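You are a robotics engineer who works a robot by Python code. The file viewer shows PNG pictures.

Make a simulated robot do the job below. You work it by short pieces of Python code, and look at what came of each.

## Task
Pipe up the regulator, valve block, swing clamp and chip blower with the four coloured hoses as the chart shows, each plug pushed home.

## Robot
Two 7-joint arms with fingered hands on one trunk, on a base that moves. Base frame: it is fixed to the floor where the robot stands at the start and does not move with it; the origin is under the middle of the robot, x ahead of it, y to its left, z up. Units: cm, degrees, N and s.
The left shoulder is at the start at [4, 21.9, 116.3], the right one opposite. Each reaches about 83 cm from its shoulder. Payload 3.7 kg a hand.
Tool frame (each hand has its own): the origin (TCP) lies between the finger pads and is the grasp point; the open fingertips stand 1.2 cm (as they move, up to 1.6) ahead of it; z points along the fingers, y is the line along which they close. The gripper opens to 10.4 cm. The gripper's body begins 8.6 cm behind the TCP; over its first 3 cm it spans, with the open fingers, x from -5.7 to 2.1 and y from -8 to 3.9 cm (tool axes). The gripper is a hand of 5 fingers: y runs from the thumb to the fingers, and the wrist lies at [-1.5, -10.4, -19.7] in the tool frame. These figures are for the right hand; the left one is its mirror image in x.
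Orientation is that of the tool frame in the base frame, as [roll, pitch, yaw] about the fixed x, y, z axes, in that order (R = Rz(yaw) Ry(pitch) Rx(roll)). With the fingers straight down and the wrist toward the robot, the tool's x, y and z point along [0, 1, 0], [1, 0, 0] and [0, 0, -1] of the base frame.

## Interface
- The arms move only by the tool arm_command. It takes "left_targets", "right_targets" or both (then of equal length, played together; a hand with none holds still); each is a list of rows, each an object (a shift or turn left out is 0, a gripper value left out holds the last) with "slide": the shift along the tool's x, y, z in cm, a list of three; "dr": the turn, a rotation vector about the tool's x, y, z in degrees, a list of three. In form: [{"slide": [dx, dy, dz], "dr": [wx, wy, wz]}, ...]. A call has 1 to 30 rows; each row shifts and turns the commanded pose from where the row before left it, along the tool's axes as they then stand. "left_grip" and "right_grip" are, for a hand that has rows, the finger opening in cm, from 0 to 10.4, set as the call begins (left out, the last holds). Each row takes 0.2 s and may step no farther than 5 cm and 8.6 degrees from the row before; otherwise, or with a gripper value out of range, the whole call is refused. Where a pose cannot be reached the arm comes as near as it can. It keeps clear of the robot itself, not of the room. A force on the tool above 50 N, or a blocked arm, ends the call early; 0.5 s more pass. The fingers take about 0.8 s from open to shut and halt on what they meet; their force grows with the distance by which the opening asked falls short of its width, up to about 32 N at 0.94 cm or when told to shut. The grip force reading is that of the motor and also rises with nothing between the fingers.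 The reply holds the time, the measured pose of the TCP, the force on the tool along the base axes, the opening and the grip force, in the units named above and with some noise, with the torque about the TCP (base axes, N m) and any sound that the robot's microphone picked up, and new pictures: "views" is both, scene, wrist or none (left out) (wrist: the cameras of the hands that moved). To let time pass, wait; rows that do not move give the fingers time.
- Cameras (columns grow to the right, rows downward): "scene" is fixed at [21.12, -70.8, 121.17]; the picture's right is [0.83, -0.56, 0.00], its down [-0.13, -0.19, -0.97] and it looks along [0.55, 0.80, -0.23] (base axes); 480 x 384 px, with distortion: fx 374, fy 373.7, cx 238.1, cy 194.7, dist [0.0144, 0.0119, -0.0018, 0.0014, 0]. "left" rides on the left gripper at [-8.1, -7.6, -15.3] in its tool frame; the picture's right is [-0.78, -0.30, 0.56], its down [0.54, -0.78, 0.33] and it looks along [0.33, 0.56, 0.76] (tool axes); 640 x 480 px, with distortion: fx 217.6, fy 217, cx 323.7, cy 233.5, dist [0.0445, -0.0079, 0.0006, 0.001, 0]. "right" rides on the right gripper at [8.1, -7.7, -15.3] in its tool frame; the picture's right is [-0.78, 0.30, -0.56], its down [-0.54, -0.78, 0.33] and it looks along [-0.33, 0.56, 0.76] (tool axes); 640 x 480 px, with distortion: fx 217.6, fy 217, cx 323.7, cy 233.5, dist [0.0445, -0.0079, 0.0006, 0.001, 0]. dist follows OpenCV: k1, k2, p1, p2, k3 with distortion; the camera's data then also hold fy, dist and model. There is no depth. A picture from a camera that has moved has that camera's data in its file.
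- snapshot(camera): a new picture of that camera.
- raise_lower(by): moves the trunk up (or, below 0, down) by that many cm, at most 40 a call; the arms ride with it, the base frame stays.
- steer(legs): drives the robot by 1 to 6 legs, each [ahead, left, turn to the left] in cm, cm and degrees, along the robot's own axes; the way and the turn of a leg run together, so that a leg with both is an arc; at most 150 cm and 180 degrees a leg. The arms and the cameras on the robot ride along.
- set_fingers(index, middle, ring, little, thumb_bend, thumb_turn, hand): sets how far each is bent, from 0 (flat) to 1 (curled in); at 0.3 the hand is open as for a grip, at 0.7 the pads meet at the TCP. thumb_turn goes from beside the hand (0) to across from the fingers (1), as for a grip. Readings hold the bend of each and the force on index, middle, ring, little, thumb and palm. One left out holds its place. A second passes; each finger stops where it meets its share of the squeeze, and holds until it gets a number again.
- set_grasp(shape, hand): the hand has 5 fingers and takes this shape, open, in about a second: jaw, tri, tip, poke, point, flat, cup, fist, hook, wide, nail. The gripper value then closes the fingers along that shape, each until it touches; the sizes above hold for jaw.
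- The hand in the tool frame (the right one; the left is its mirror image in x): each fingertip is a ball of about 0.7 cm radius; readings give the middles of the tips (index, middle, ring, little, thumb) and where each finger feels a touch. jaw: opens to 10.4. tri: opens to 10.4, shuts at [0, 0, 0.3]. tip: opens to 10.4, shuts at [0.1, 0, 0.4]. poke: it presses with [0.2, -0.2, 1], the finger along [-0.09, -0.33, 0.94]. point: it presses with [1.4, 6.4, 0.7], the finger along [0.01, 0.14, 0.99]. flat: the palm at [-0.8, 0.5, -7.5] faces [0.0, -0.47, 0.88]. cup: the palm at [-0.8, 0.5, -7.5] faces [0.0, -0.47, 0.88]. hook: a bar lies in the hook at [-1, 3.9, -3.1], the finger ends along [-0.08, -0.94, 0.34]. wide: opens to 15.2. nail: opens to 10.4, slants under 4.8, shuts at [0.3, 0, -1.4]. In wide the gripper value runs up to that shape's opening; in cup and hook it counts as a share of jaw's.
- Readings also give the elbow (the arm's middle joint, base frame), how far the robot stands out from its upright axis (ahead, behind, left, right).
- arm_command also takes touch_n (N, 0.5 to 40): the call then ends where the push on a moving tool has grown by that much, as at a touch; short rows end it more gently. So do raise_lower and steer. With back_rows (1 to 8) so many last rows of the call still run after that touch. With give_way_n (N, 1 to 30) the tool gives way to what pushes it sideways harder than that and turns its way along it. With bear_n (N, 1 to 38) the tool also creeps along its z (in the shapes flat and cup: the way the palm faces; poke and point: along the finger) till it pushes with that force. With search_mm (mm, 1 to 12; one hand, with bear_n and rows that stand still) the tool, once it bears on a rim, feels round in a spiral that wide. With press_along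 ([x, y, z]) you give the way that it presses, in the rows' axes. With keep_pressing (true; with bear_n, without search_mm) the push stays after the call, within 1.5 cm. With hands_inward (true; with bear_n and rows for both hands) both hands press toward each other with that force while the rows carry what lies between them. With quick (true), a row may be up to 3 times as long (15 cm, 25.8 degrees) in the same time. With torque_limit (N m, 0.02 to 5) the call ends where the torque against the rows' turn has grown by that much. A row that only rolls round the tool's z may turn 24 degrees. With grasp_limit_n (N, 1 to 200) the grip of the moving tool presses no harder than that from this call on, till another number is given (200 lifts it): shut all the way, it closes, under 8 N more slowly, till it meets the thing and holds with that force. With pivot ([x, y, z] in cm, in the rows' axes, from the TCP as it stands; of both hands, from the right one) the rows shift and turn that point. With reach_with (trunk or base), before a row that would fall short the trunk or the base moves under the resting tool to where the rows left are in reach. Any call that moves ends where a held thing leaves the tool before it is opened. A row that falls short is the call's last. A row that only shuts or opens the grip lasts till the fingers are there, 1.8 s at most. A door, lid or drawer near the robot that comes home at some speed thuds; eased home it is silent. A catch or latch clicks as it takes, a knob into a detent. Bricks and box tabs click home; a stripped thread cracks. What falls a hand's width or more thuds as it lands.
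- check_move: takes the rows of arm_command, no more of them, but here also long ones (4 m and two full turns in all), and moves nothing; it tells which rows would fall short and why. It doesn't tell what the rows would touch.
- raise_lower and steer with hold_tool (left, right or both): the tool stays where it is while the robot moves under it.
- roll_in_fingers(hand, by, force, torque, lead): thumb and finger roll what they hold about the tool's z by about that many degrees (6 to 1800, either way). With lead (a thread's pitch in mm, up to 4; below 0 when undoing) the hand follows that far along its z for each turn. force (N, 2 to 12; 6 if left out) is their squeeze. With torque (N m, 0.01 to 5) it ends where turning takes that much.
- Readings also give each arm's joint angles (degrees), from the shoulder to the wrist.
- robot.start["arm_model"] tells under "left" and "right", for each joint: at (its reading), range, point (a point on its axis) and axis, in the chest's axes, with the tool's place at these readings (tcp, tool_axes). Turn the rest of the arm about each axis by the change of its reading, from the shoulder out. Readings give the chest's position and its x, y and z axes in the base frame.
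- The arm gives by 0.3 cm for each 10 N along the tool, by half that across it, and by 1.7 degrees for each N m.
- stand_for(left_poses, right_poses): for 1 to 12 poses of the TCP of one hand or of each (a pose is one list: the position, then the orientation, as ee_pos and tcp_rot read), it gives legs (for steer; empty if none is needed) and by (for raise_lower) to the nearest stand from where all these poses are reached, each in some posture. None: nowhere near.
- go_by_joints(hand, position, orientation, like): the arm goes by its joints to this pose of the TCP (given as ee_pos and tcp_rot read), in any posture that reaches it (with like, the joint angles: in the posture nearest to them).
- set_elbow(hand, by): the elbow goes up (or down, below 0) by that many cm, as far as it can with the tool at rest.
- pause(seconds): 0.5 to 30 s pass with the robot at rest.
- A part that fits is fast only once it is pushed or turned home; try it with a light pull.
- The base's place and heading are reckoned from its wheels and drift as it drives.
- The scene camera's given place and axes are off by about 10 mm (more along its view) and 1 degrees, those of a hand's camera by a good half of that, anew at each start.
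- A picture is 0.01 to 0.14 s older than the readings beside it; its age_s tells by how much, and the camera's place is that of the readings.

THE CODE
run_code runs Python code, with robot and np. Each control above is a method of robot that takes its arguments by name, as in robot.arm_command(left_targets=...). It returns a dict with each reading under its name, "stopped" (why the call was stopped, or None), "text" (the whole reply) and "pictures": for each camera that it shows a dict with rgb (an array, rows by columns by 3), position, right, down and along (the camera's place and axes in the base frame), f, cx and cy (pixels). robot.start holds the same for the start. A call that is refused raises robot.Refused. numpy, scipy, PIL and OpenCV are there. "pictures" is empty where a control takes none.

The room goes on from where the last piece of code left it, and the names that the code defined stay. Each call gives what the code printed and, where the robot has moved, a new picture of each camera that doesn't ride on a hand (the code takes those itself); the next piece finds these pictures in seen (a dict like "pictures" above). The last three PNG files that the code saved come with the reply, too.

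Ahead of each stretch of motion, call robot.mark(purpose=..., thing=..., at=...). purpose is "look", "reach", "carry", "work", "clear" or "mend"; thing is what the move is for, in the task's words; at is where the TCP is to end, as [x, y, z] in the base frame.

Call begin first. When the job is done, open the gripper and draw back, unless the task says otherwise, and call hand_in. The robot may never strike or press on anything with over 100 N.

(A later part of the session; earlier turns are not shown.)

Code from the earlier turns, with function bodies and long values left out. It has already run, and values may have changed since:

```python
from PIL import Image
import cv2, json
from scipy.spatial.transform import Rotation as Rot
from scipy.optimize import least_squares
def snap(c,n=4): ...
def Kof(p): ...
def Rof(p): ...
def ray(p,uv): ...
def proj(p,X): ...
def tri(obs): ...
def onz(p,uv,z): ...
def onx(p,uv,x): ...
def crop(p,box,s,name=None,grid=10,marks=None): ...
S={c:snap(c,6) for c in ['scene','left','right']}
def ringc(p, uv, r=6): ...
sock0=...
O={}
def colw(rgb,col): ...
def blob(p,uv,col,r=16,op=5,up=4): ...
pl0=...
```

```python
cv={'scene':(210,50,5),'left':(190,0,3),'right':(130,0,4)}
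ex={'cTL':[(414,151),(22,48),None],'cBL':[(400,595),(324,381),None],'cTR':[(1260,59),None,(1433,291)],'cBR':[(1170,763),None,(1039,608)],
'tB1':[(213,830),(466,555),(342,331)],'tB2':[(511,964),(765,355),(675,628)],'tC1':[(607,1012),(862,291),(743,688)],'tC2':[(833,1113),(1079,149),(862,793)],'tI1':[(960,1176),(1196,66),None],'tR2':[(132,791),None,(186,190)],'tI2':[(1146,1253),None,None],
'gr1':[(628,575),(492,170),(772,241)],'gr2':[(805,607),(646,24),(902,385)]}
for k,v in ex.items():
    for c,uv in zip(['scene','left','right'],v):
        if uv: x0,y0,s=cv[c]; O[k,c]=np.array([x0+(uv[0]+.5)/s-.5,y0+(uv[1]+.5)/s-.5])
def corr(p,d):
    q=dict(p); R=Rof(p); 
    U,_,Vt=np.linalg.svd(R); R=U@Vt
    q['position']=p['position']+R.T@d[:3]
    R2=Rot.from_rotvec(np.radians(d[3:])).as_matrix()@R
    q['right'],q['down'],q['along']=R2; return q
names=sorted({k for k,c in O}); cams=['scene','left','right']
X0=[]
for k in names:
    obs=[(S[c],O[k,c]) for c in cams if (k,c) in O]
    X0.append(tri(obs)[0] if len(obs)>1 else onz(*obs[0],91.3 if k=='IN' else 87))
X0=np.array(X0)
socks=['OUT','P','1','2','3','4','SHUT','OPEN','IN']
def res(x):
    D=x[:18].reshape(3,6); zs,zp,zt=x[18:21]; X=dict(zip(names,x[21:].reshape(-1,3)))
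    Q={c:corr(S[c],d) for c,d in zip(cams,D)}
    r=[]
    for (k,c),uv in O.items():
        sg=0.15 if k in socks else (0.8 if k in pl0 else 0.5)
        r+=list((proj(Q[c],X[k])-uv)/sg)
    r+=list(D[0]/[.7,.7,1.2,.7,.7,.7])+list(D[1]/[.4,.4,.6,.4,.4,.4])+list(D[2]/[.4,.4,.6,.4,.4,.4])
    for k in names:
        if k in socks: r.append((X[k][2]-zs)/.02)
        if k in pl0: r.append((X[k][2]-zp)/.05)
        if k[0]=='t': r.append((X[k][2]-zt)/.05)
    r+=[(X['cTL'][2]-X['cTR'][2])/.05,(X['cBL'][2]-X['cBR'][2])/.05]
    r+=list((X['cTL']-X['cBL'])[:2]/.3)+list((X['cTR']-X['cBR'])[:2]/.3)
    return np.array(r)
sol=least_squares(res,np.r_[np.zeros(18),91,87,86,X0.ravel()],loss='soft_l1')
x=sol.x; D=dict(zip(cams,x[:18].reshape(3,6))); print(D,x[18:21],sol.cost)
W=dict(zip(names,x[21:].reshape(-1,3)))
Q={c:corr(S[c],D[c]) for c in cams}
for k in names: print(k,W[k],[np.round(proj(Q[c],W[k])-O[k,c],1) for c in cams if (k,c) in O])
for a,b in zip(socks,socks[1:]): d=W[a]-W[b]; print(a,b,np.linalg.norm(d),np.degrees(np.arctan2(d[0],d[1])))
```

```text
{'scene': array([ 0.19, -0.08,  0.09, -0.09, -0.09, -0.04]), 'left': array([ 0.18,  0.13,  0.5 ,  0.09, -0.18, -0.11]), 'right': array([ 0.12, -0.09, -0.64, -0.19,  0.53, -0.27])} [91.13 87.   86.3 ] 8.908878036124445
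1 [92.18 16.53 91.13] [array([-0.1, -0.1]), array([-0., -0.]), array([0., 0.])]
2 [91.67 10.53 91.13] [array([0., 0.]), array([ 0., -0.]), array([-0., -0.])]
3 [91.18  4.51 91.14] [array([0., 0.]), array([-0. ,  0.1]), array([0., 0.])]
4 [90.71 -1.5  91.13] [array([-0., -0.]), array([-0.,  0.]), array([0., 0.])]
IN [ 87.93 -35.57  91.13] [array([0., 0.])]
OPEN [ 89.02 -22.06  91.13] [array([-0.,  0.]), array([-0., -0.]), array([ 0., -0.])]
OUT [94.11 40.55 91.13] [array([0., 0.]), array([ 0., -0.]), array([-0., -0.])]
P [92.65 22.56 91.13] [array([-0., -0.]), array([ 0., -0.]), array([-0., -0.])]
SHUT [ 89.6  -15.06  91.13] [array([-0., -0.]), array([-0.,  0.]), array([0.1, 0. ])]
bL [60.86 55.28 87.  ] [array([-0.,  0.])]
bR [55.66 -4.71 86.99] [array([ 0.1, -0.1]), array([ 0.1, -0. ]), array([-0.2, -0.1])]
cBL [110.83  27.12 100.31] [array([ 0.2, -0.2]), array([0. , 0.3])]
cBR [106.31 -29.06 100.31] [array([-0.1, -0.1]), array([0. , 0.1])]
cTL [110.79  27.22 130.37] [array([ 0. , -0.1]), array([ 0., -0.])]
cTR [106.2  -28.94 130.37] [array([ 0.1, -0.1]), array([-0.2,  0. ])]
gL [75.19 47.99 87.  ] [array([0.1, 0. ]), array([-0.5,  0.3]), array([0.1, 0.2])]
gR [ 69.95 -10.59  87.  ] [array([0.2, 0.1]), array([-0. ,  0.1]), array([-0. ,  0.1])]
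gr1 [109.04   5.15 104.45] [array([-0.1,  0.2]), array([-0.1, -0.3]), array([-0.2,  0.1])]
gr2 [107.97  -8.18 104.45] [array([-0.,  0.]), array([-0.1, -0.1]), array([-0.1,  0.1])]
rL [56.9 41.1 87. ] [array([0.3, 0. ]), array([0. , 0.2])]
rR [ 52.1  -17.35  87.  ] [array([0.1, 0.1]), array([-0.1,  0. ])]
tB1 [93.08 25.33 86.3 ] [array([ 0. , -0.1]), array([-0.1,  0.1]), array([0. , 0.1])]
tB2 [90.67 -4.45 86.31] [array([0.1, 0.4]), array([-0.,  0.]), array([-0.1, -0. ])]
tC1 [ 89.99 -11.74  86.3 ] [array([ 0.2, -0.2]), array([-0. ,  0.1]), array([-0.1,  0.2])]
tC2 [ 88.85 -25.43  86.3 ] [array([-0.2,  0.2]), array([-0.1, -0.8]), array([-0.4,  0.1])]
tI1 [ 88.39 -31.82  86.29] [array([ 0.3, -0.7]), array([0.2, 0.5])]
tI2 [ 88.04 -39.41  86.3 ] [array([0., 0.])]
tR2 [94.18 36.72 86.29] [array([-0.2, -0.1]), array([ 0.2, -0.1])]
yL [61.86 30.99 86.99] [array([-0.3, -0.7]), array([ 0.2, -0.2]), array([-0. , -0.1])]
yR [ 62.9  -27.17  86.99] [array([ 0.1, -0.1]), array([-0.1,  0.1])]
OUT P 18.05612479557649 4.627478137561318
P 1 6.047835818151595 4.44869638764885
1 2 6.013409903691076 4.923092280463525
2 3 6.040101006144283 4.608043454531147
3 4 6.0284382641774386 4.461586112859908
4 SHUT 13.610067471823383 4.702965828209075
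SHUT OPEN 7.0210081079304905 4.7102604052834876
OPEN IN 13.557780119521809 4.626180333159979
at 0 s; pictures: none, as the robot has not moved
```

```python
def ortho(p,z,x0,x1,y0,y1,ppc=20,name=None,grid=1,lab=True):
    # top view on plane z : up=+x, left=+y
    xs=np.arange(x1,x0,-1/ppc); ys=np.arange(y1,y0,-1/ppc)
    Y,X=np.meshgrid(ys,xs); P=np.c_[X.ravel(),Y.ravel(),np.full(X.size,z)]
    uv=fproj(p,P).reshape(X.shape+(2,)).astype(np.float32)
    im=cv2.remap(p['rgb'],uv[...,0],uv[...,1],cv2.INTER_CUBIC)
    if grid:
        for x in np.arange(np.ceil(x0/grid)*grid,x1,grid):
            r=int((x1-x)*ppc); cv2.line(im,(0,r),(6,r),(255,255,0),1); cv2.putText(im,'%g'%x,(8,r+4),0,.35,(255,255,0),1)
        for y in np.arange(np.ceil(y0/grid)*grid,y1,grid):
            c=int((y1-y)*ppc); cv2.line(im,(c,0),(c,6),(255,255,0),1); cv2.putText(im,'%g'%y,(c-8,16),0,.35,(255,255,0),1)
    if name: Image.fromarray(im).save(name)
    return im
def fproj(p,P):
    Y=(np.atleast_2d(P)-p['position'])@Rof(p).T
    bad=Y[:,2]<1e-3
    x=Y[:,0]/Y[:,2];y=Y[:,1]/Y[:,2];r2=x*x+y*y;k1,k2,p1,p2,k3=p['dist']
    f=1+k1*r2+k2*r2*r2
    xd=x*f+2*p1*x*y+p2*(r2+2*x*x); yd=y*f+p1*(r2+2*y*y)+2*p2*x*y
    uv=np.c_[p['f']*xd+p['cx'],p['fy']*yd+p['cy']]; uv[bad|(r2>5)]=-100
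    return uv
ims=[]
for k,c in [('bR','left'),('gR','left'),('yL','right'),('gL','right'),('yR','scene'),('rR','scene')]:
    w=W[k]; ims.append(ortho(Q[c],87.05,round(w[0])-3,round(w[0])+3,round(w[1])-5,round(w[1])+5,60)[:360,:600])
Image.fromarray(np.vstack([np.hstack(ims[i:i+2]) for i in (0,2,4)])).save('a.png')
Image.fromarray(np.vstack([ortho(Q[c],86.3,35,110,-65,75,8,grid=5) for c in ['left','right']])).save('b.png')
Image.fromarray(np.hstack([crop(S['left'],(500,340,640,480),5),crop(S['right'],(0,340,200,480),5)])).save('c.png')
```

```text
at 0 s; pictures: a.png, b.png, c.png
```

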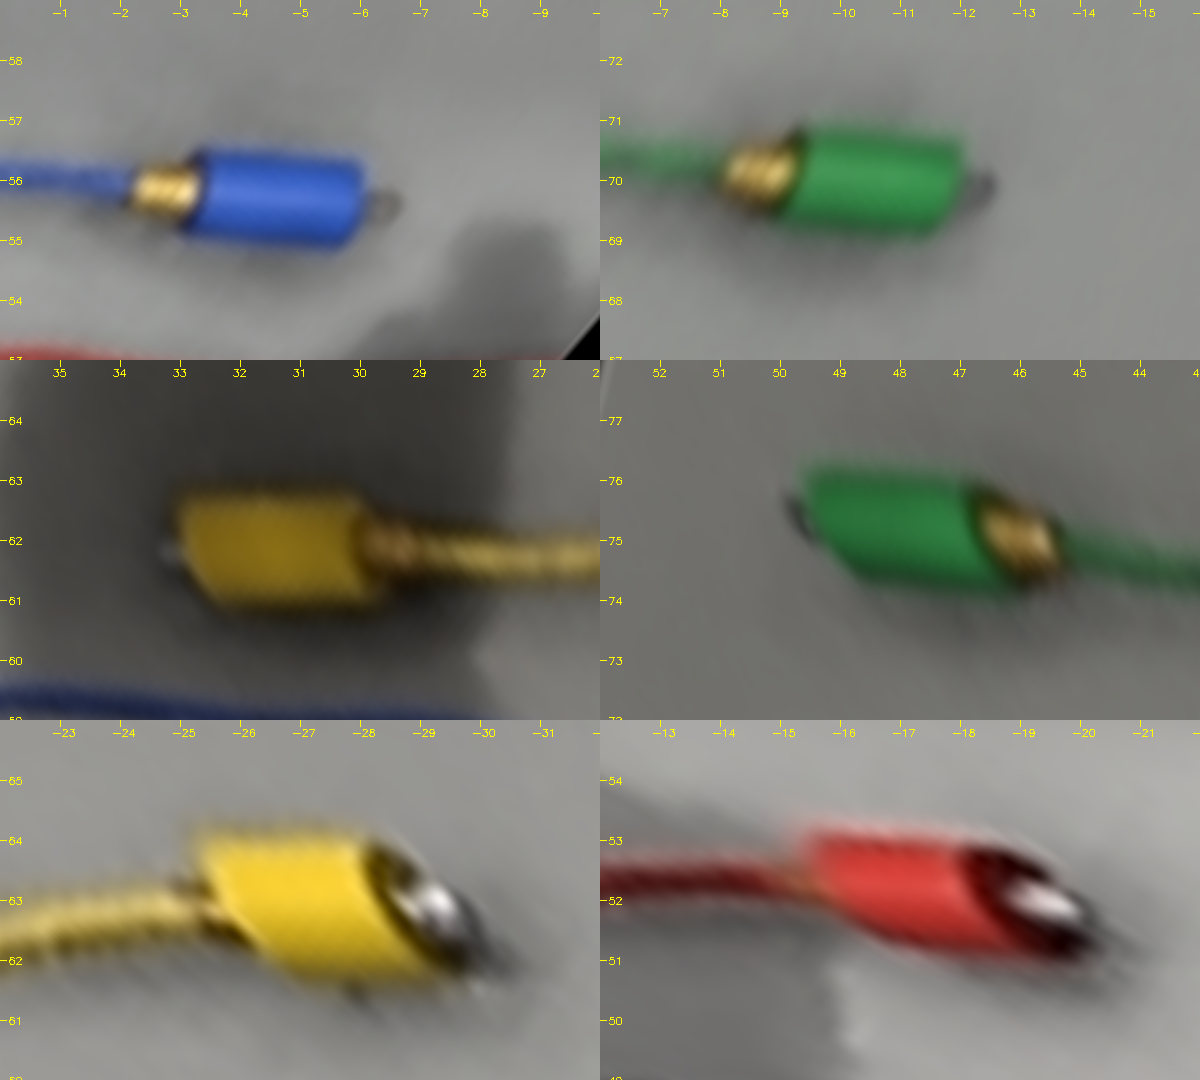

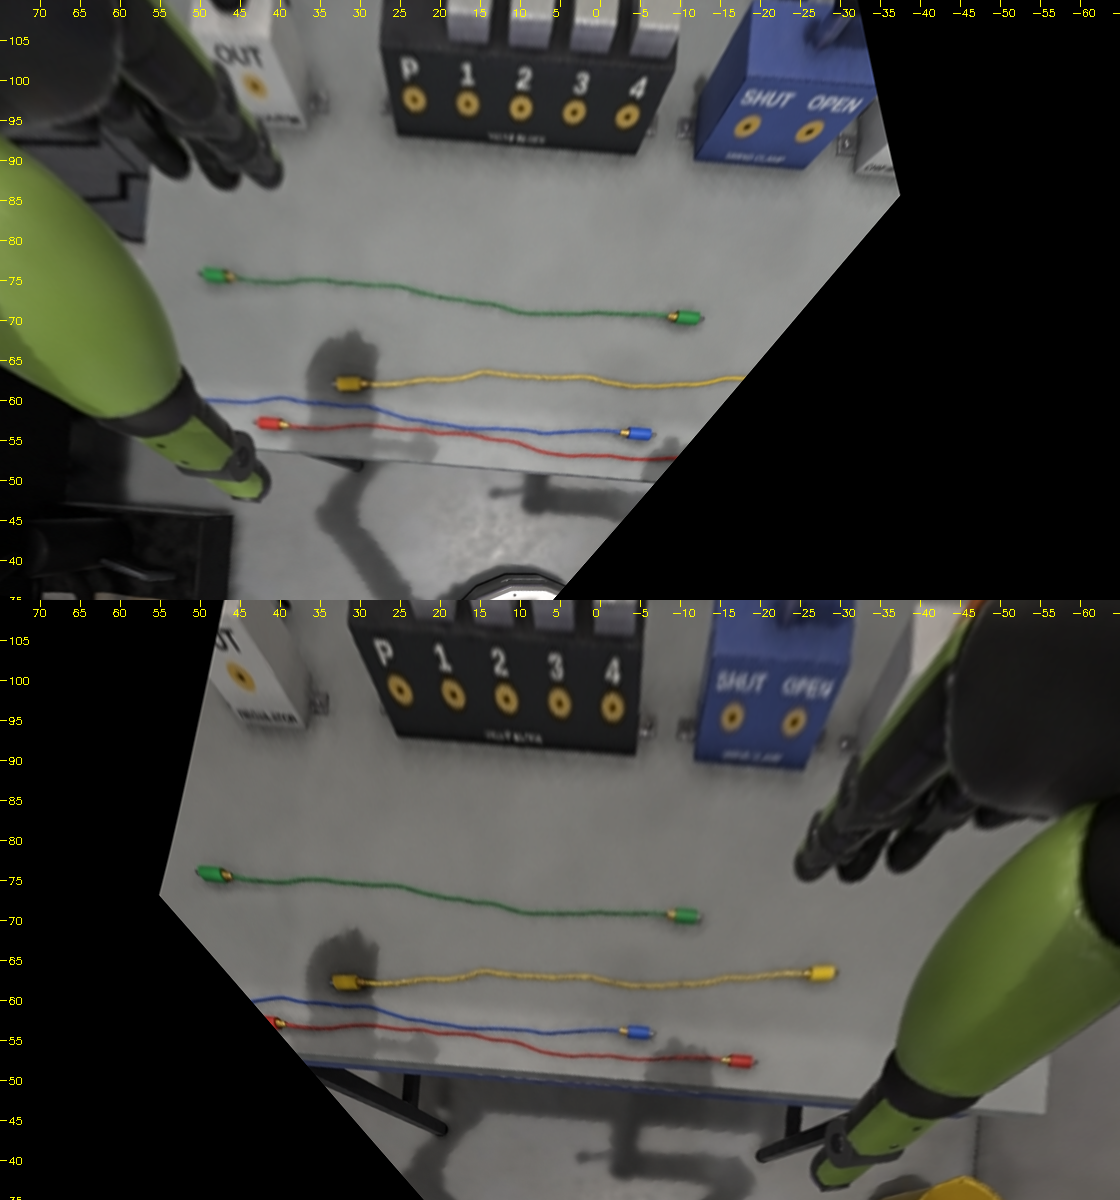

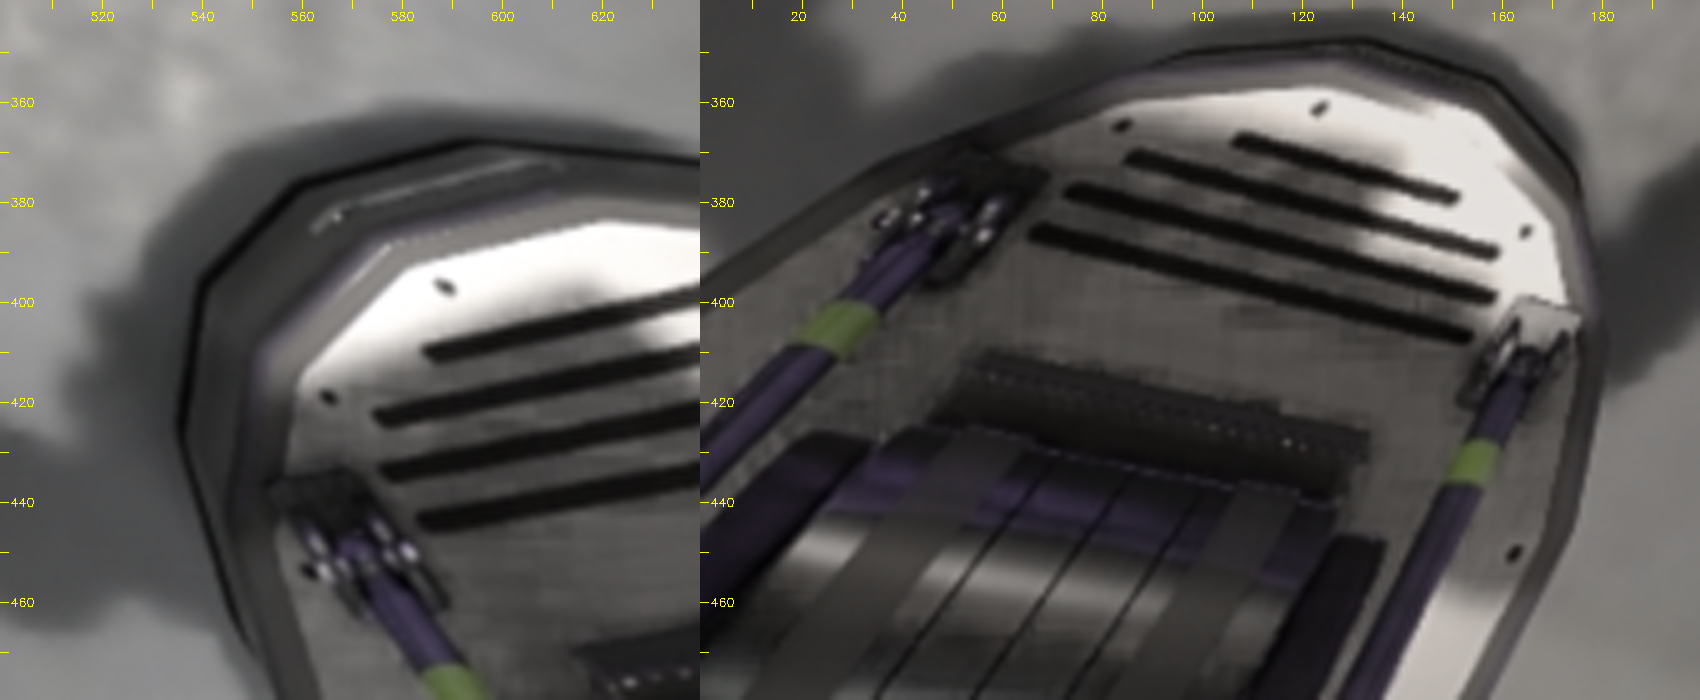

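```python
print('leg L',onz(Q['right'],(78,224),0),onz(Q['left'],(396,329),0),'leg R',onz(Q['right'],(274,332),0))
print('screw',tri([(Q['left'],(588.6,397)),(Q['right'],(84.2,364.6))]))
print('rod foot L',tri([(Q['left'],(570,449)),(Q['right'],(49,383))]))
print('rod band L',tri([(Q['left'],(590,478)),(Q['right'],(28,406))]))
for z in (10,20,30):
    print(z,[onz(Q['right'],u,z) for u in [(97,350),(133,347),(158,355),(175,375),(181,410),(174,446)]])
AM=robot.start['arm_model']
def rv(ax,a):
    ax=np.array(ax)/np.linalg.norm(ax);K=np.array([[0,-ax[2],ax[1]],[ax[2],0,-ax[0]],[-ax[1],ax[0],0]]);a=np.radians(a)
    return np.eye(3)+np.sin(a)*K+(1-np.cos(a))*K@K
def fk(h,q):
    m=AM[h];R=np.eye(3);t=np.zeros(3);pts=[];axs=[]
    for i in range(7):
        p=np.array(m['point'][i]);pts.append(R@p+t);axs.append(R@np.array(m['axis'][i]))
        Ri=rv(m['axis'][i],q[i]-m['at'][i]); t=R@(p-Ri@p)+t; R=R@Ri
    return R@np.array(m['tcp'])+t,R@np.array(m['tool_axes']).T,np.array(pts),np.array(axs)
for h in AM:
    p,R,pts,_=fk(h,AM[h]['at']); print(h,p,R,np.linalg.norm(pts[3]-pts[1]),np.linalg.norm(pts[5]-pts[3]),R.T@(pts[5]-p),R.T@np.array(AM[h]['axis'][6]))
    q=list(AM[h]['at'])
    for e in (2,10,20,40,60):
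        q[3]=e;pts=fk(h,q)[2];print(e,np.linalg.norm(pts[5]-pts[1]))
TH=-4.65
def Rz(a): return rv([0,0,1],a)
def toolR(h,az,t=0,lean=0):
    # plug axis at azimuth az; tool z tilted by t toward the plug tip; lean: roll about plug axis
    a=np.array([np.cos(np.radians(az)),np.sin(np.radians(az)),0]);dn=np.array([0,0,-1.])
    z=np.cos(np.radians(t))*dn+np.sin(np.radians(t))*a
    x=np.cos(np.radians(t))*a-np.sin(np.radians(t))*dn
    if h=='left': x=-x
    R=np.c_[x,np.cross(z,x),z]
    return rv(a,lean)@R
def pose(p,R): return [float(v) for v in list(p)+list(Rot.from_matrix(R).as_euler('xyz',degrees=True))]
nrm=Rz(TH)@np.array([1.,0,0])
for t in (0,15,30):
    print(t,robot.stand_for(right_poses=[pose(W[k]-1.5*nrm,toolR('right',TH,t)) for k in ['4']]+[pose(W['gL'],toolR('right',85,t))])['text'])
    print(t,robot.stand_for(left_poses=[pose(W[k]-1.5*nrm,toolR('left',TH,t)) for k in ['IN']]+[pose(W['gR'],toolR('left',-95,t))])['text'])
```

```text
leg L [60.45 54.54  0.  ] [61.   54.85  0.  ] leg R [ 51.94 -52.39   0.  ]
screw (array([25.67,  8.09, 54.19]), [array([10.3, 20. ]), array([ 17.4, -13.4])])
rod foot L (array([12.67, 16.74, 24.26]), [array([0.3, 2. ]), array([ 2.3, -1.2])])
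rod band L (array([ 7.24, 16.78, 25.62]), [array([0.3, 1.7]), array([ 2. , -1.1])])
10 [array([21.35, 14.43, 10.  ]), array([25.41,  5.  , 10.  ]), array([25.42, -4.65, 10.  ]), array([ 20.92, -14.83,  10.  ]), array([ 11.13, -24.15,  10.  ]), array([  0.99, -28.48,  10.  ])]
20 [array([22.32, 13.22, 20.  ]), array([26.06,  4.52, 20.  ]), array([26.07, -4.37, 20.  ]), array([ 21.92, -13.75,  20.  ]), array([ 12.91, -22.34,  20.  ]), array([  3.56, -26.33,  20.  ])]
30 [array([23.29, 12.  , 30.  ]), array([26.71,  4.05, 30.  ]), array([26.72, -4.09, 30.  ]), array([ 22.93, -12.67,  30.  ]), array([ 14.68, -20.53,  30.  ]), array([  6.13, -24.18,  30.  ])]
left [53.18 24.24  5.54] [[ 0.  1.  0.]
 [ 1. -0. -0.]
 [-0.  0. -1.]] 31.783124453080447 29.341339437728468 [  1.51 -10.45 -19.73] [-0.  -0.6 -0.8]
2 61.05358565799523
10 61.11020815253386
20 60.76308928676119
40 58.689978495155444
60 54.8369852379498
right [40.98 -9.59  5.56] [[-0.  1.  0.]
 [ 1.  0.  0.]
 [ 0.  0. -1.]] 31.78836422340728 29.350649055855644 [ -1.5  -10.44 -19.72] [0.  0.6 0.8]
2 61.06908672629134
10 61.12431784788008
20 60.77536155733932
40 58.69830254785553
60 54.84109709356394
0 legs: [[37.5, 30.0, 0.0]]
by: 0.0
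0 legs: [[22.5, -52.5, 0.0], [0.0, 0.0, -30.0]]
by: 0.0
15 legs: [[37.5, 22.5, 0.0]]
by: 0.0
15 legs: [[22.5, -37.5, 0.0], [0.0, 0.0, -30.0]]
by: 0.0
30 legs: [[30.0, 22.5, 0.0]]
by: 0.0
30 legs: [[22.5, -45.0, 0.0], [0.0, 0.0, -15.0]]
by: 0.0
at 0 s; pictures: scene
```

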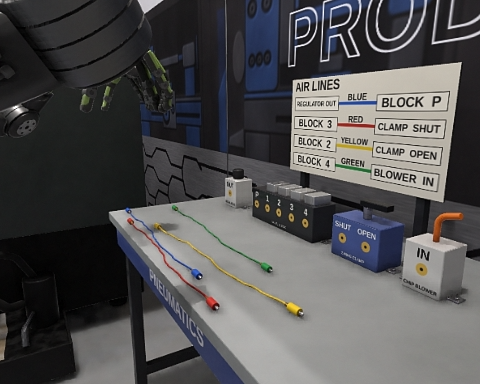

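```python
robot.mark(purpose='reach',thing='green hose plug',at=[75.3,47.4,87.4])
r=robot.set_grasp(shape='tip',hand='right'); print(r['text'])
p=snap('right',3); crop(p,(260,140,560,420),4,'a.png')
p=snap('scene',3); crop(p,(40,20,240,160),6,'b.png')
```

```text
t: 0.9
left_ee_pos: [53.7, 24.46, 121.39]
left_tcp_rot: [-179.9, 0.1, 89.9]
left_force: [0.0, -0.4, -0.7]
left_wrist_torque: [0.01, 0.03, -0.02]
left_gripper_width: 10.36
left_grasp_force: 0.0
left_shape: jaw
left_bend: [0.3, 0.3, 0.3, 0.3, 0.3, 0.97]
left_finger forces: [0.0, 0.1, 0.1, 0.0, 0.1, 0.0]
left_fingertips: [[-0.58, 5.84, 0.36], [1.13, 5.96, 0.33], [2.77, 5.96, -0.08], [4.26, 5.68, -1.85], [0.01, -5.92, 0.19]]
left_joint angles: [94.4, 38.2, -45.2, 88.5, 62.6, -110.1, 35.2]
left_elbow: [29.25, 40.23, 119.73]
right_ee_pos: [41.5, -9.35, 121.51]
right_tcp_rot: [-179.8, 0.0, 89.9]
right_force: [-0.1, -0.3, -0.8]
right_wrist_torque: [0.01, -0.02, -0.02]
right_gripper_width: 10.29
right_grasp_force: 0.0
right_shape: tip
right_bend: [0.31, 0.9, 0.92, 0.92, 0.3, 0.97]
right_finger forces: [0.0, 0.0, 0.0, 0.0, 0.0, 0.0]
right_fingertips: [[0.05, 5.82, 0.38], [-0.94, -0.28, -4.3], [-2.49, -0.79, -4.99], [-3.6, -0.99, -5.53], [0.02, -5.89, 0.24]]
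right_joint angles: [114.3, 32.2, -66.9, 109.9, 85.1, -108.8, 74.7]
right_elbow: [28.8, -37.27, 128.4]
trunk travel left (down, up): [-40.0, 7.1]
robot x, y, heading: [0.25, -0.03, 0.0]
stands out: [61.4, 34.3, 48.4, 44.3]
chest position: [0.33, -0.01, 116.18]
chest axes: [[1.0, 0.0, -0.0023], [0.0, 1.0, -0.0005], [0.0023, 0.0005, 1.0]]
at 1 s; pictures: scene, a.png, b.png
```

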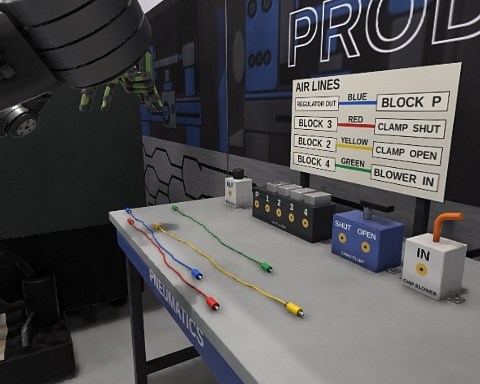

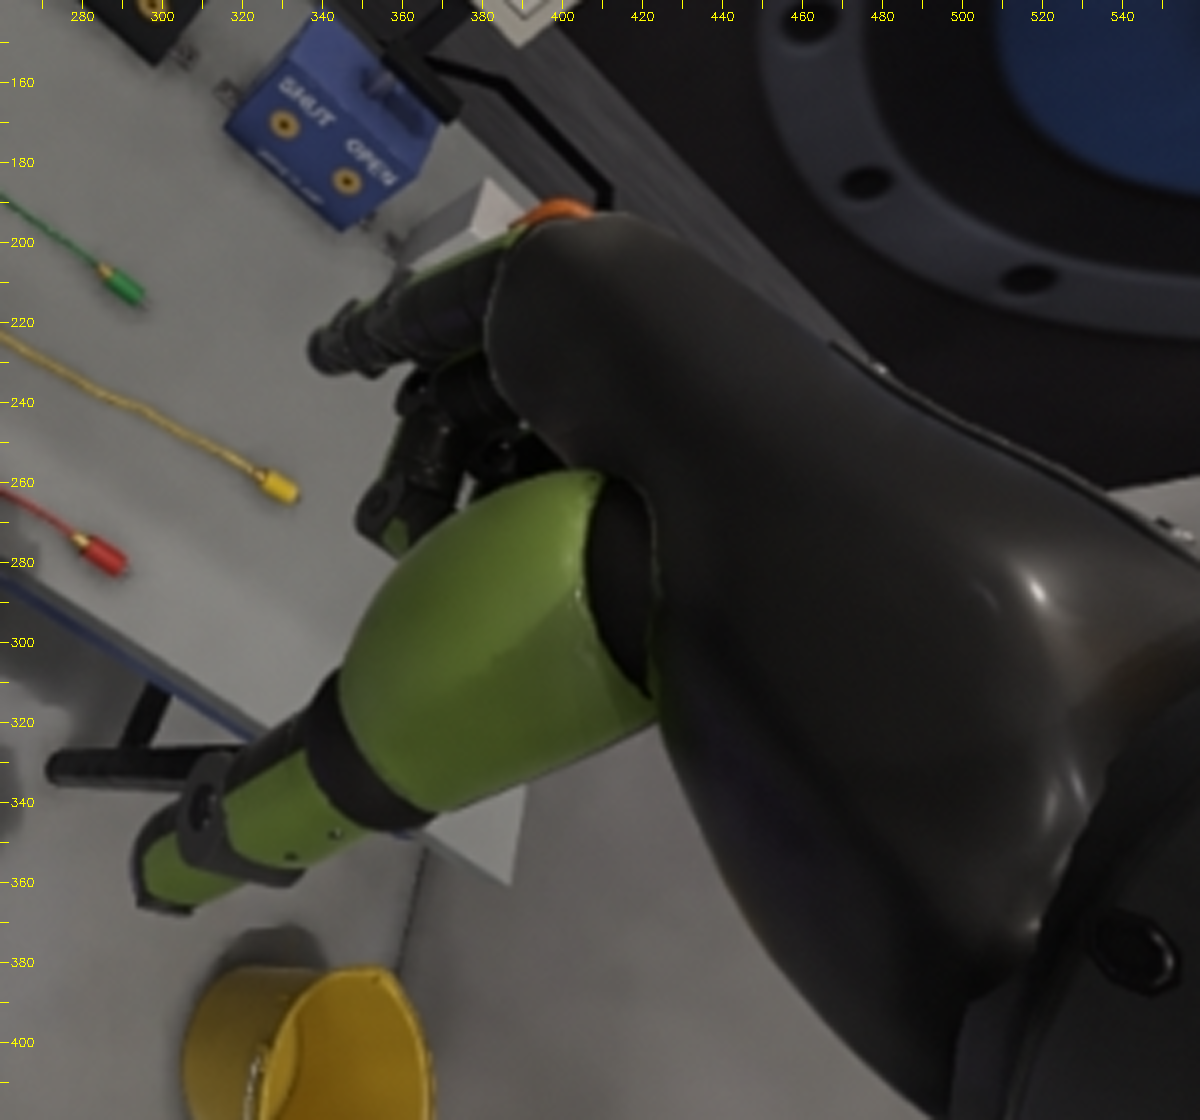

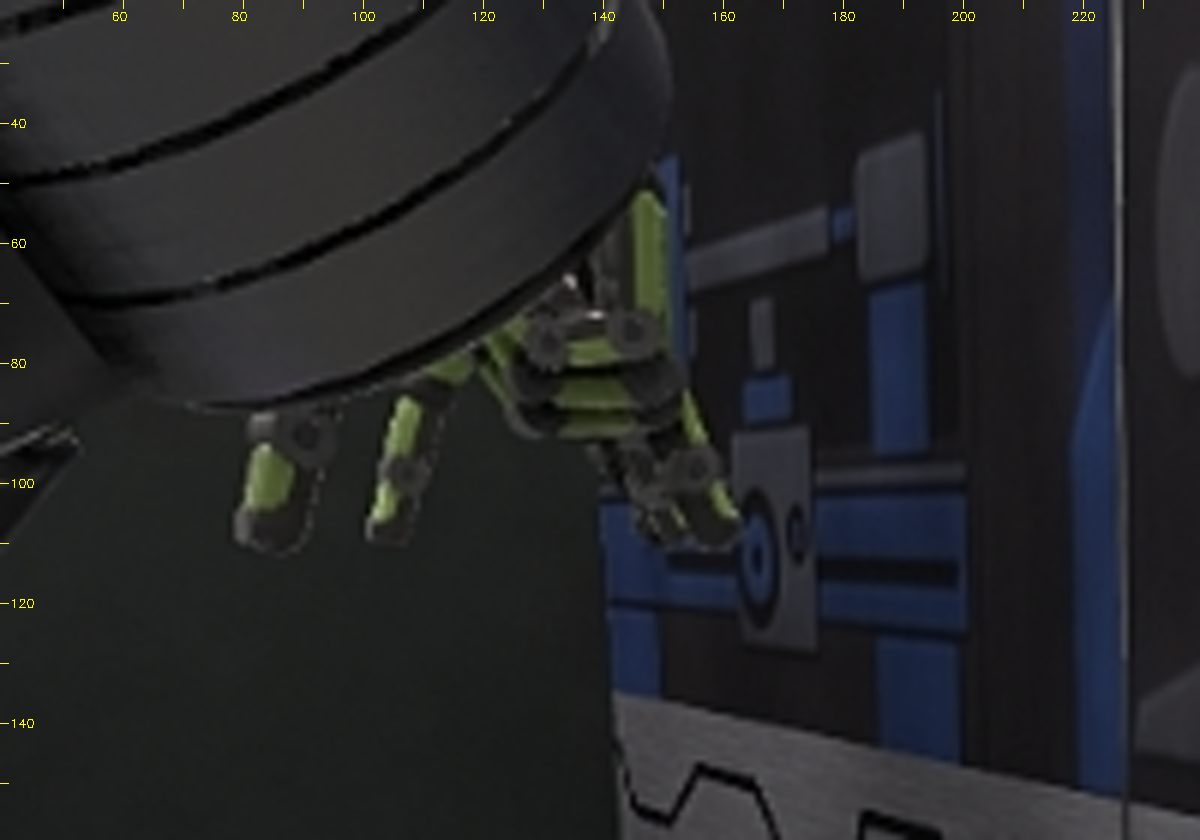

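```python
RT=Rz(TH)
def T2B(p): return RT@np.array(p,float)
def B2T(p): return RT.T@np.array(p,float)
for k in socks+list(pl0): print(k,B2T(W[k]))
def ik(h,p,R,q0,it=60,pull=0.0):
    lo,hi=np.array(AM[h]['range']).T;q=np.array(q0,float);mid=(lo+hi)/2;half=(hi-lo)/2
    for i in range(it):
        pp,RR,pts,ax=fk(h,q)
        e=np.r_[p-pp,20*Rot.from_matrix(R@RR.T).as_rotvec()]
        J=np.vstack([np.cross(ax,pp-pts).T,20*ax.T])
        Ji=J.T@np.linalg.inv(J@J.T+4*np.eye(6))
        g=-pull*((q-mid)/half)**3
        N=np.eye(7)-np.linalg.pinv(J)@J
        dq=np.degrees(Ji@e)+(N@g if i<it-8 else 0); m=np.abs(dq).max()
        if m>15: dq*=15/m
        q=np.clip(q+dq,lo,hi)
        if np.linalg.norm(e)<.02 and m<.2: break
    pp,RR,pts,ax=fk(h,q)
    return q,np.linalg.norm(np.r_[p-pp,20*Rot.from_matrix(R@RR.T).as_rotvec()]),pts
def tobody(st,p,R):
    Rb=Rz(st[2]); return Rb.T@(np.array(p)-[st[0],st[1],116.2+st[3]]),Rb.T@R
qn={'right':[60,25,-40,70,40,-60,30],'left':[60,25,-40,70,40,-60,30]}
def ev(h,st,p,R,q0=None):
    pb,Rb=tobody(st,p,R); q,e,pts=ik(h,pb,Rb,qn[h] if q0 is None else q0,pull=8)
    lo,hi=np.array(AM[h]['range']).T
    return 'e%.1f mar%3.0f'%(e,np.minimum(q-lo,hi-q).min())+' q'+str(q.round().astype(int))+' elb'+str(pts[3].round())+' wr'+str(pts[5].round())
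for st in [(20,25,0,0),(20,20,20,0),(20,15,35,0)]:
    print(st)
    for k in ['gL','yL','rL','bL']: print('  ',k,ev('right',st,B2T(W[k]),toolR('right',90,30)))
    for k in ['4','3','2','P','OUT']:
        for ln in (0,25): print('  ',k,ln,ev('right',st,B2T(W[k])-[2,0,0],toolR('right',0,30,ln)))
```

```text
OUT [90.51 48.05 91.13]
P [90.52 29.99 91.13]
1 [90.54 23.94 91.13]
2 [90.51 17.93 91.13]
3 [90.52 11.89 91.14]
4 [90.54  5.86 91.13]
SHUT [90.52 -7.75 91.13]
OPEN [ 90.52 -14.77  91.13]
IN [ 90.52 -28.33  91.13]
gL [71.05 53.93 87.  ]
gR [70.57 -4.88 87.  ]
yL [59.14 35.9  86.99]
yR [ 64.9  -21.98  86.99]
bL [56.18 60.03 87.  ]
bR [55.86 -0.18 86.99]
rL [53.38 45.58 87.  ]
rR [ 53.33 -13.07  87.  ]
(20, 25, 0, 0)
   gL e0.0 mar  2 q[ 56 -21 -68  56  17 -60  84] elb[ 28.  -9. -15.] wr[ 41.  18. -13.]
   yL e0.0 mar 27 q[ 31   9 -60 117   8 -84  79] elb[ 21. -25. -27.] wr[ 29.  -0. -13.]
   rL e0.0 mar 16 q[ 30  -7 -70 108  -4 -89  86] elb[ 20. -16. -27.] wr[ 23.   9. -13.]
   bL e6.8 mar  0 q[ 47 -23 -79  70   5 -76 100] elb[ 25.  -8. -19.] wr[ 29.  21. -15.]
   4 0 e0.0 mar 19 q[ 56  -4 -23  55 -27 -95 113] elb[ 31. -19. -16.] wr[57. -9. -9.]
   4 25 e0.0 mar 20 q[ 56   7 -24  62   4 -95 120] elb[ 31. -25. -16.] wr[ 57. -17.  -6.]
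   3 0 e0.0 mar 15 q[ 61  -8 -33  46 -21 -96 122] elb[ 32. -16. -14.] wr[57. -3. -9.]
   3 25 e0.0 mar 20 q[ 58   0 -26  59   0 -95 124] elb[ 32. -21. -15.] wr[ 57. -11.  -6.]
   2 0 e0.0 mar  6 q[ 67 -17 -34  30 -21 -93 129] elb[ 32. -11. -10.] wr[57.  3. -9.]
   2 25 e0.0 mar 16 q[ 61  -7 -28  51  -3 -94 129] elb[ 32. -17. -14.] wr[57. -5. -6.]
   P 0 e9.4 mar  0 q[ 73 -23 -40  17 -15 -90 139] elb[32. -8. -7.] wr[57.  7. -9.]
   P 25 e4.2 mar  0 q[ 79 -23 -35   9   5 -76 140] elb[32. -9. -4.] wr[59.  4. -6.]
   OUT 0 e32.6 mar  0 q[ 77 -23 -46   6 -10 -86 149] elb[32. -8. -5.] wr[ 58.   4. -11.]
   OUT 25 e27.0 mar  0 q[ 81 -23 -38   3   2 -72 154] elb[32. -8. -3.] wr[59.  3. -8.]
(20, 20, 20, 0)
   gL e0.0 mar 15 q[ 52  -8 -57  67   7 -69  89] elb[ 29. -16. -18.] wr[ 46.   8. -13.]
   yL e0.0 mar 21 q[ 25  15 -52 123  -1 -92  87] elb[ 18. -28. -28.] wr[ 29.  -5. -13.]
   rL e0.0 mar 18 q[ 24  -5 -59 111 -15 -94  87] elb[ 17. -18. -28.] wr[ 26.   6. -13.]
   bL e0.0 mar  1 q[ 43 -22 -63  71  -7 -81  99] elb[ 24.  -8. -20.] wr[ 34.  18. -13.]
   4 0 e0.0 mar 17 q[ 42  -4   7  79 -52 -98  98] elb[ 27. -20. -22.] wr[ 53. -23.  -9.]
   4 25 e0.0 mar 10 q[  42    5   10   86  -21 -105  105] elb[ 26. -25. -22.] wr[ 50. -30.  -6.]
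   3 0 e0.0 mar 15 q[  46   -7    1   71  -52 -100  106] elb[ 28. -18. -20.] wr[ 55. -17.  -9.]
   3 25 e0.0 mar 11 q[  44   -1    7   82  -27 -104  109] elb[ 27. -21. -21.] wr[ 52. -25.  -6.]
   2 0 e0.0 mar 13 q[  51  -10   -5   61  -50 -102  115] elb[ 29. -16. -18.] wr[ 57. -12.  -9.]
   2 25 e0.0 mar 12 q[  47   -6    2   75  -29 -103  116] elb[ 28. -19. -20.] wr[ 54. -19.  -6.]
   P 0 e0.4 mar  5 q[ 78 -18 -34   7 -16 -92 144] elb[ 33. -11.  -4.] wr[60. -1. -9.]
   P 25 e0.0 mar 12 q[ 58 -11 -11  52 -23 -99 135] elb[ 31. -16. -15.] wr[58. -8. -6.]
   OUT 0 e14.3 mar  0 q[ 80 -23 -33   2 -17 -85 152] elb[32. -9. -3.] wr[59.  2. -9.]
   OUT 25 e6.2 mar  2 q[ 75 -21 -26  17  -8 -80 156] elb[ 32. -10.  -6.] wr[59.  3. -6.]
(20, 15, 35, 0)
   gL e0.0 mar 22 q[ 48  -1 -45  71   0 -74  90] elb[ 28. -20. -20.] wr[ 49.  -1. -13.]
   yL e0.0 mar 18 q[ 15  11 -39 126 -12 -95  83] elb[ 14. -27. -30.] wr[ 29.  -8. -13.]
   rL e0.0 mar 18 q[ 21  -5 -49 110 -22 -97  88] elb[ 17. -18. -29.] wr[ 30.   3. -13.]
   bL e0.0 mar  6 q[ 45 -17 -55  70 -11 -84 102] elb[ 26. -11. -20.] wr[ 41.  13. -13.]
   4 0 e0.0 mar 18 q[ 39  -5  24  90 -62 -96  92] elb[ 25. -20. -23.] wr[ 48. -32.  -9.]
   4 25 e0.0 mar  9 q[  38    3   28   98  -34 -106   96] elb[ 24. -25. -24.] wr[ 43. -38.  -6.]
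   3 0 e0.0 mar 16 q[ 42  -7  19  83 -65 -99  99] elb[ 26. -18. -22.] wr[ 51. -27.  -9.]
   3 25 e0.0 mar 11 q[  41   -4   26   93  -41 -104  100] elb[ 26. -21. -22.] wr[ 47. -33.  -6.]
   2 0 e0.0 mar 14 q[  47   -9   14   72  -65 -101  108] elb[ 28. -17. -20.] wr[ 55. -22.  -9.]
   2 25 e0.0 mar 12 q[  44   -8   21   86  -44 -103  108] elb[ 27. -18. -21.] wr[ 50. -28.  -6.]
   P 0 e0.0 mar 11 q[  64   -9   -3   35  -49 -104  134] elb[ 33. -17. -12.] wr[ 62. -12.  -9.]
   P 25 e0.0 mar 12 q[  53  -11   11   64  -42 -101  127] elb[ 30. -16. -17.] wr[ 57. -19.  -6.]
   OUT 0 e8.4 mar  7 q[ 74 -16 -27  17 -21 -95 151] elb[ 33. -12.  -6.] wr[61. -2. -8.]
   OUT 25 e4.0 mar 10 q[ 74 -13 -17  20 -14 -84 157] elb[ 34. -14.  -6.] wr[62. -6. -6.]
at 1 s; pictures: none, as the robot has not moved
```

```python
from scipy.spatial.transform import Slerp
from scipy.interpolate import CubicSpline
LAST=r
def cur(h,n=3):
    rs=[robot.snapshot(camera='scene') for _ in range(n)]
    if h+'_ee_pos' not in rs[0]: rs=[LAST]
    p=np.mean([r[h+'_ee_pos'] for r in rs],0)
    R=Rot.from_euler('xyz',[r[h+'_tcp_rot'] for r in rs],degrees=True).mean().as_matrix()
    return p,R
print(robot.snapshot(camera='scene').keys())
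def brief(r,h):
    global LAST; LAST=r
    print('t',r['t'],'stop',r['stopped'],'pos',r[h+'_ee_pos'],'rot',r[h+'_tcp_rot'],'F',r[h+'_force'],'w',r[h+'_gripper_width'],'gf',r[h+'_grasp_force'],'\n  q',r[h+'_joint angles'],'elb',r[h+'_elbow'],'ff',r[h+'_finger forces'],'tips',r[h+'_fingertips'][0],r[h+'_fingertips'][4])
    known=('t:','left_','right_','trunk travel','robot x','stands out','chest ')
    for l in r['text'].split('\n'):
        if not l.startswith(known) or 'mean' in l or 'touch' in l: print('  >',l)
def leg_to(st_now,st_new):
    d=Rz(st_now[2])[:2,:2].T@(np.array(st_new[:2])-st_now[:2]); th=np.radians(st_new[2]-st_now[2])
    V=np.eye(2) if abs(th)<1e-4 else np.array([[np.sin(th),-(1-np.cos(th))],[1-np.cos(th),np.sin(th)]])/th
    a=np.linalg.solve(V,d); return [float(a[0]),float(a[1]),float(np.degrees(th))]
robot.mark(purpose='reach',thing='green hose plug',at=[75.3,47.4,87.4])
r=robot.raise_lower(by=5); brief(r,'right')
tgt=list(T2B([20,20,0])[:2])+[20+TH]
r=robot.steer(legs=[leg_to(r['robot x, y, heading'],tgt)]); brief(r,'right'); print(r['robot x, y, heading'],tgt,r['stands out'],r['chest position'])
print({k:v for k,v in r['pictures']['scene'].items() if k!='rgb'})
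S1={c:snap(c,5) for c in cams}
for c in ['left','right']: Image.fromarray(S1[c]['rgb']).resize((1280,960),Image.LANCZOS).save(c+'.png')
```

```text
dict_keys(['stopped', 'text', 'taken', 'pictures'])
t 2.1 stop None pos [41.58, -9.32, 126.47] rot [-179.8, 0.0, 89.9] F [-0.9, 0.6, 0.0] w 10.4 gf 0.1 
  q [114.6, 32.3, -67.1, 109.9, 85.3, -108.6, 74.8] elb [29.18, -37.28, 133.56] ff [0.0, 0.1, 0.0, 0.1, 0.0, 0.0] tips [0.07, 5.78, 0.22] [0.03, -6.06, 0.12]
t 4.8 stop None pos [64.26, 19.23, 126.55] rot [-179.8, 0.1, 105.2] F [0.3, 0.5, -0.1] w 10.4 gf 0.1 
  q [114.7, 32.3, -67.0, 109.9, 85.5, -108.7, 74.7] elb [59.35, -10.95, 133.54] ff [0.0, 0.0, 0.1, 0.0, 0.1, 0.0] tips [0.07, 5.78, 0.22] [0.03, -6.06, 0.12]
[21.7, 17.77, 15.1] [np.float64(21.55554519007451), np.float64(18.312795296148963), 15.35] [61.4, 30.6, 48.5, 44.3] [22.03, 17.73, 121.17]
{'position': array([ 21.12, -70.8 , 121.17]), 'right': array([ 0.83, -0.56,  0.  ]), 'down': array([-0.13, -0.19, -0.97]), 'along': array([ 0.55,  0.8 , -0.23]), 'f': 374.0, 'cx': 238.1, 'cy': 194.7, 'fy': 373.7, 'dist': array([ 0.01,  0.01, -0.  ,  0.  ,  0.  ]), 'model': 'radial', 'age_s': 0.038}
at 5 s; pictures: scene, left.png, right.png
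```

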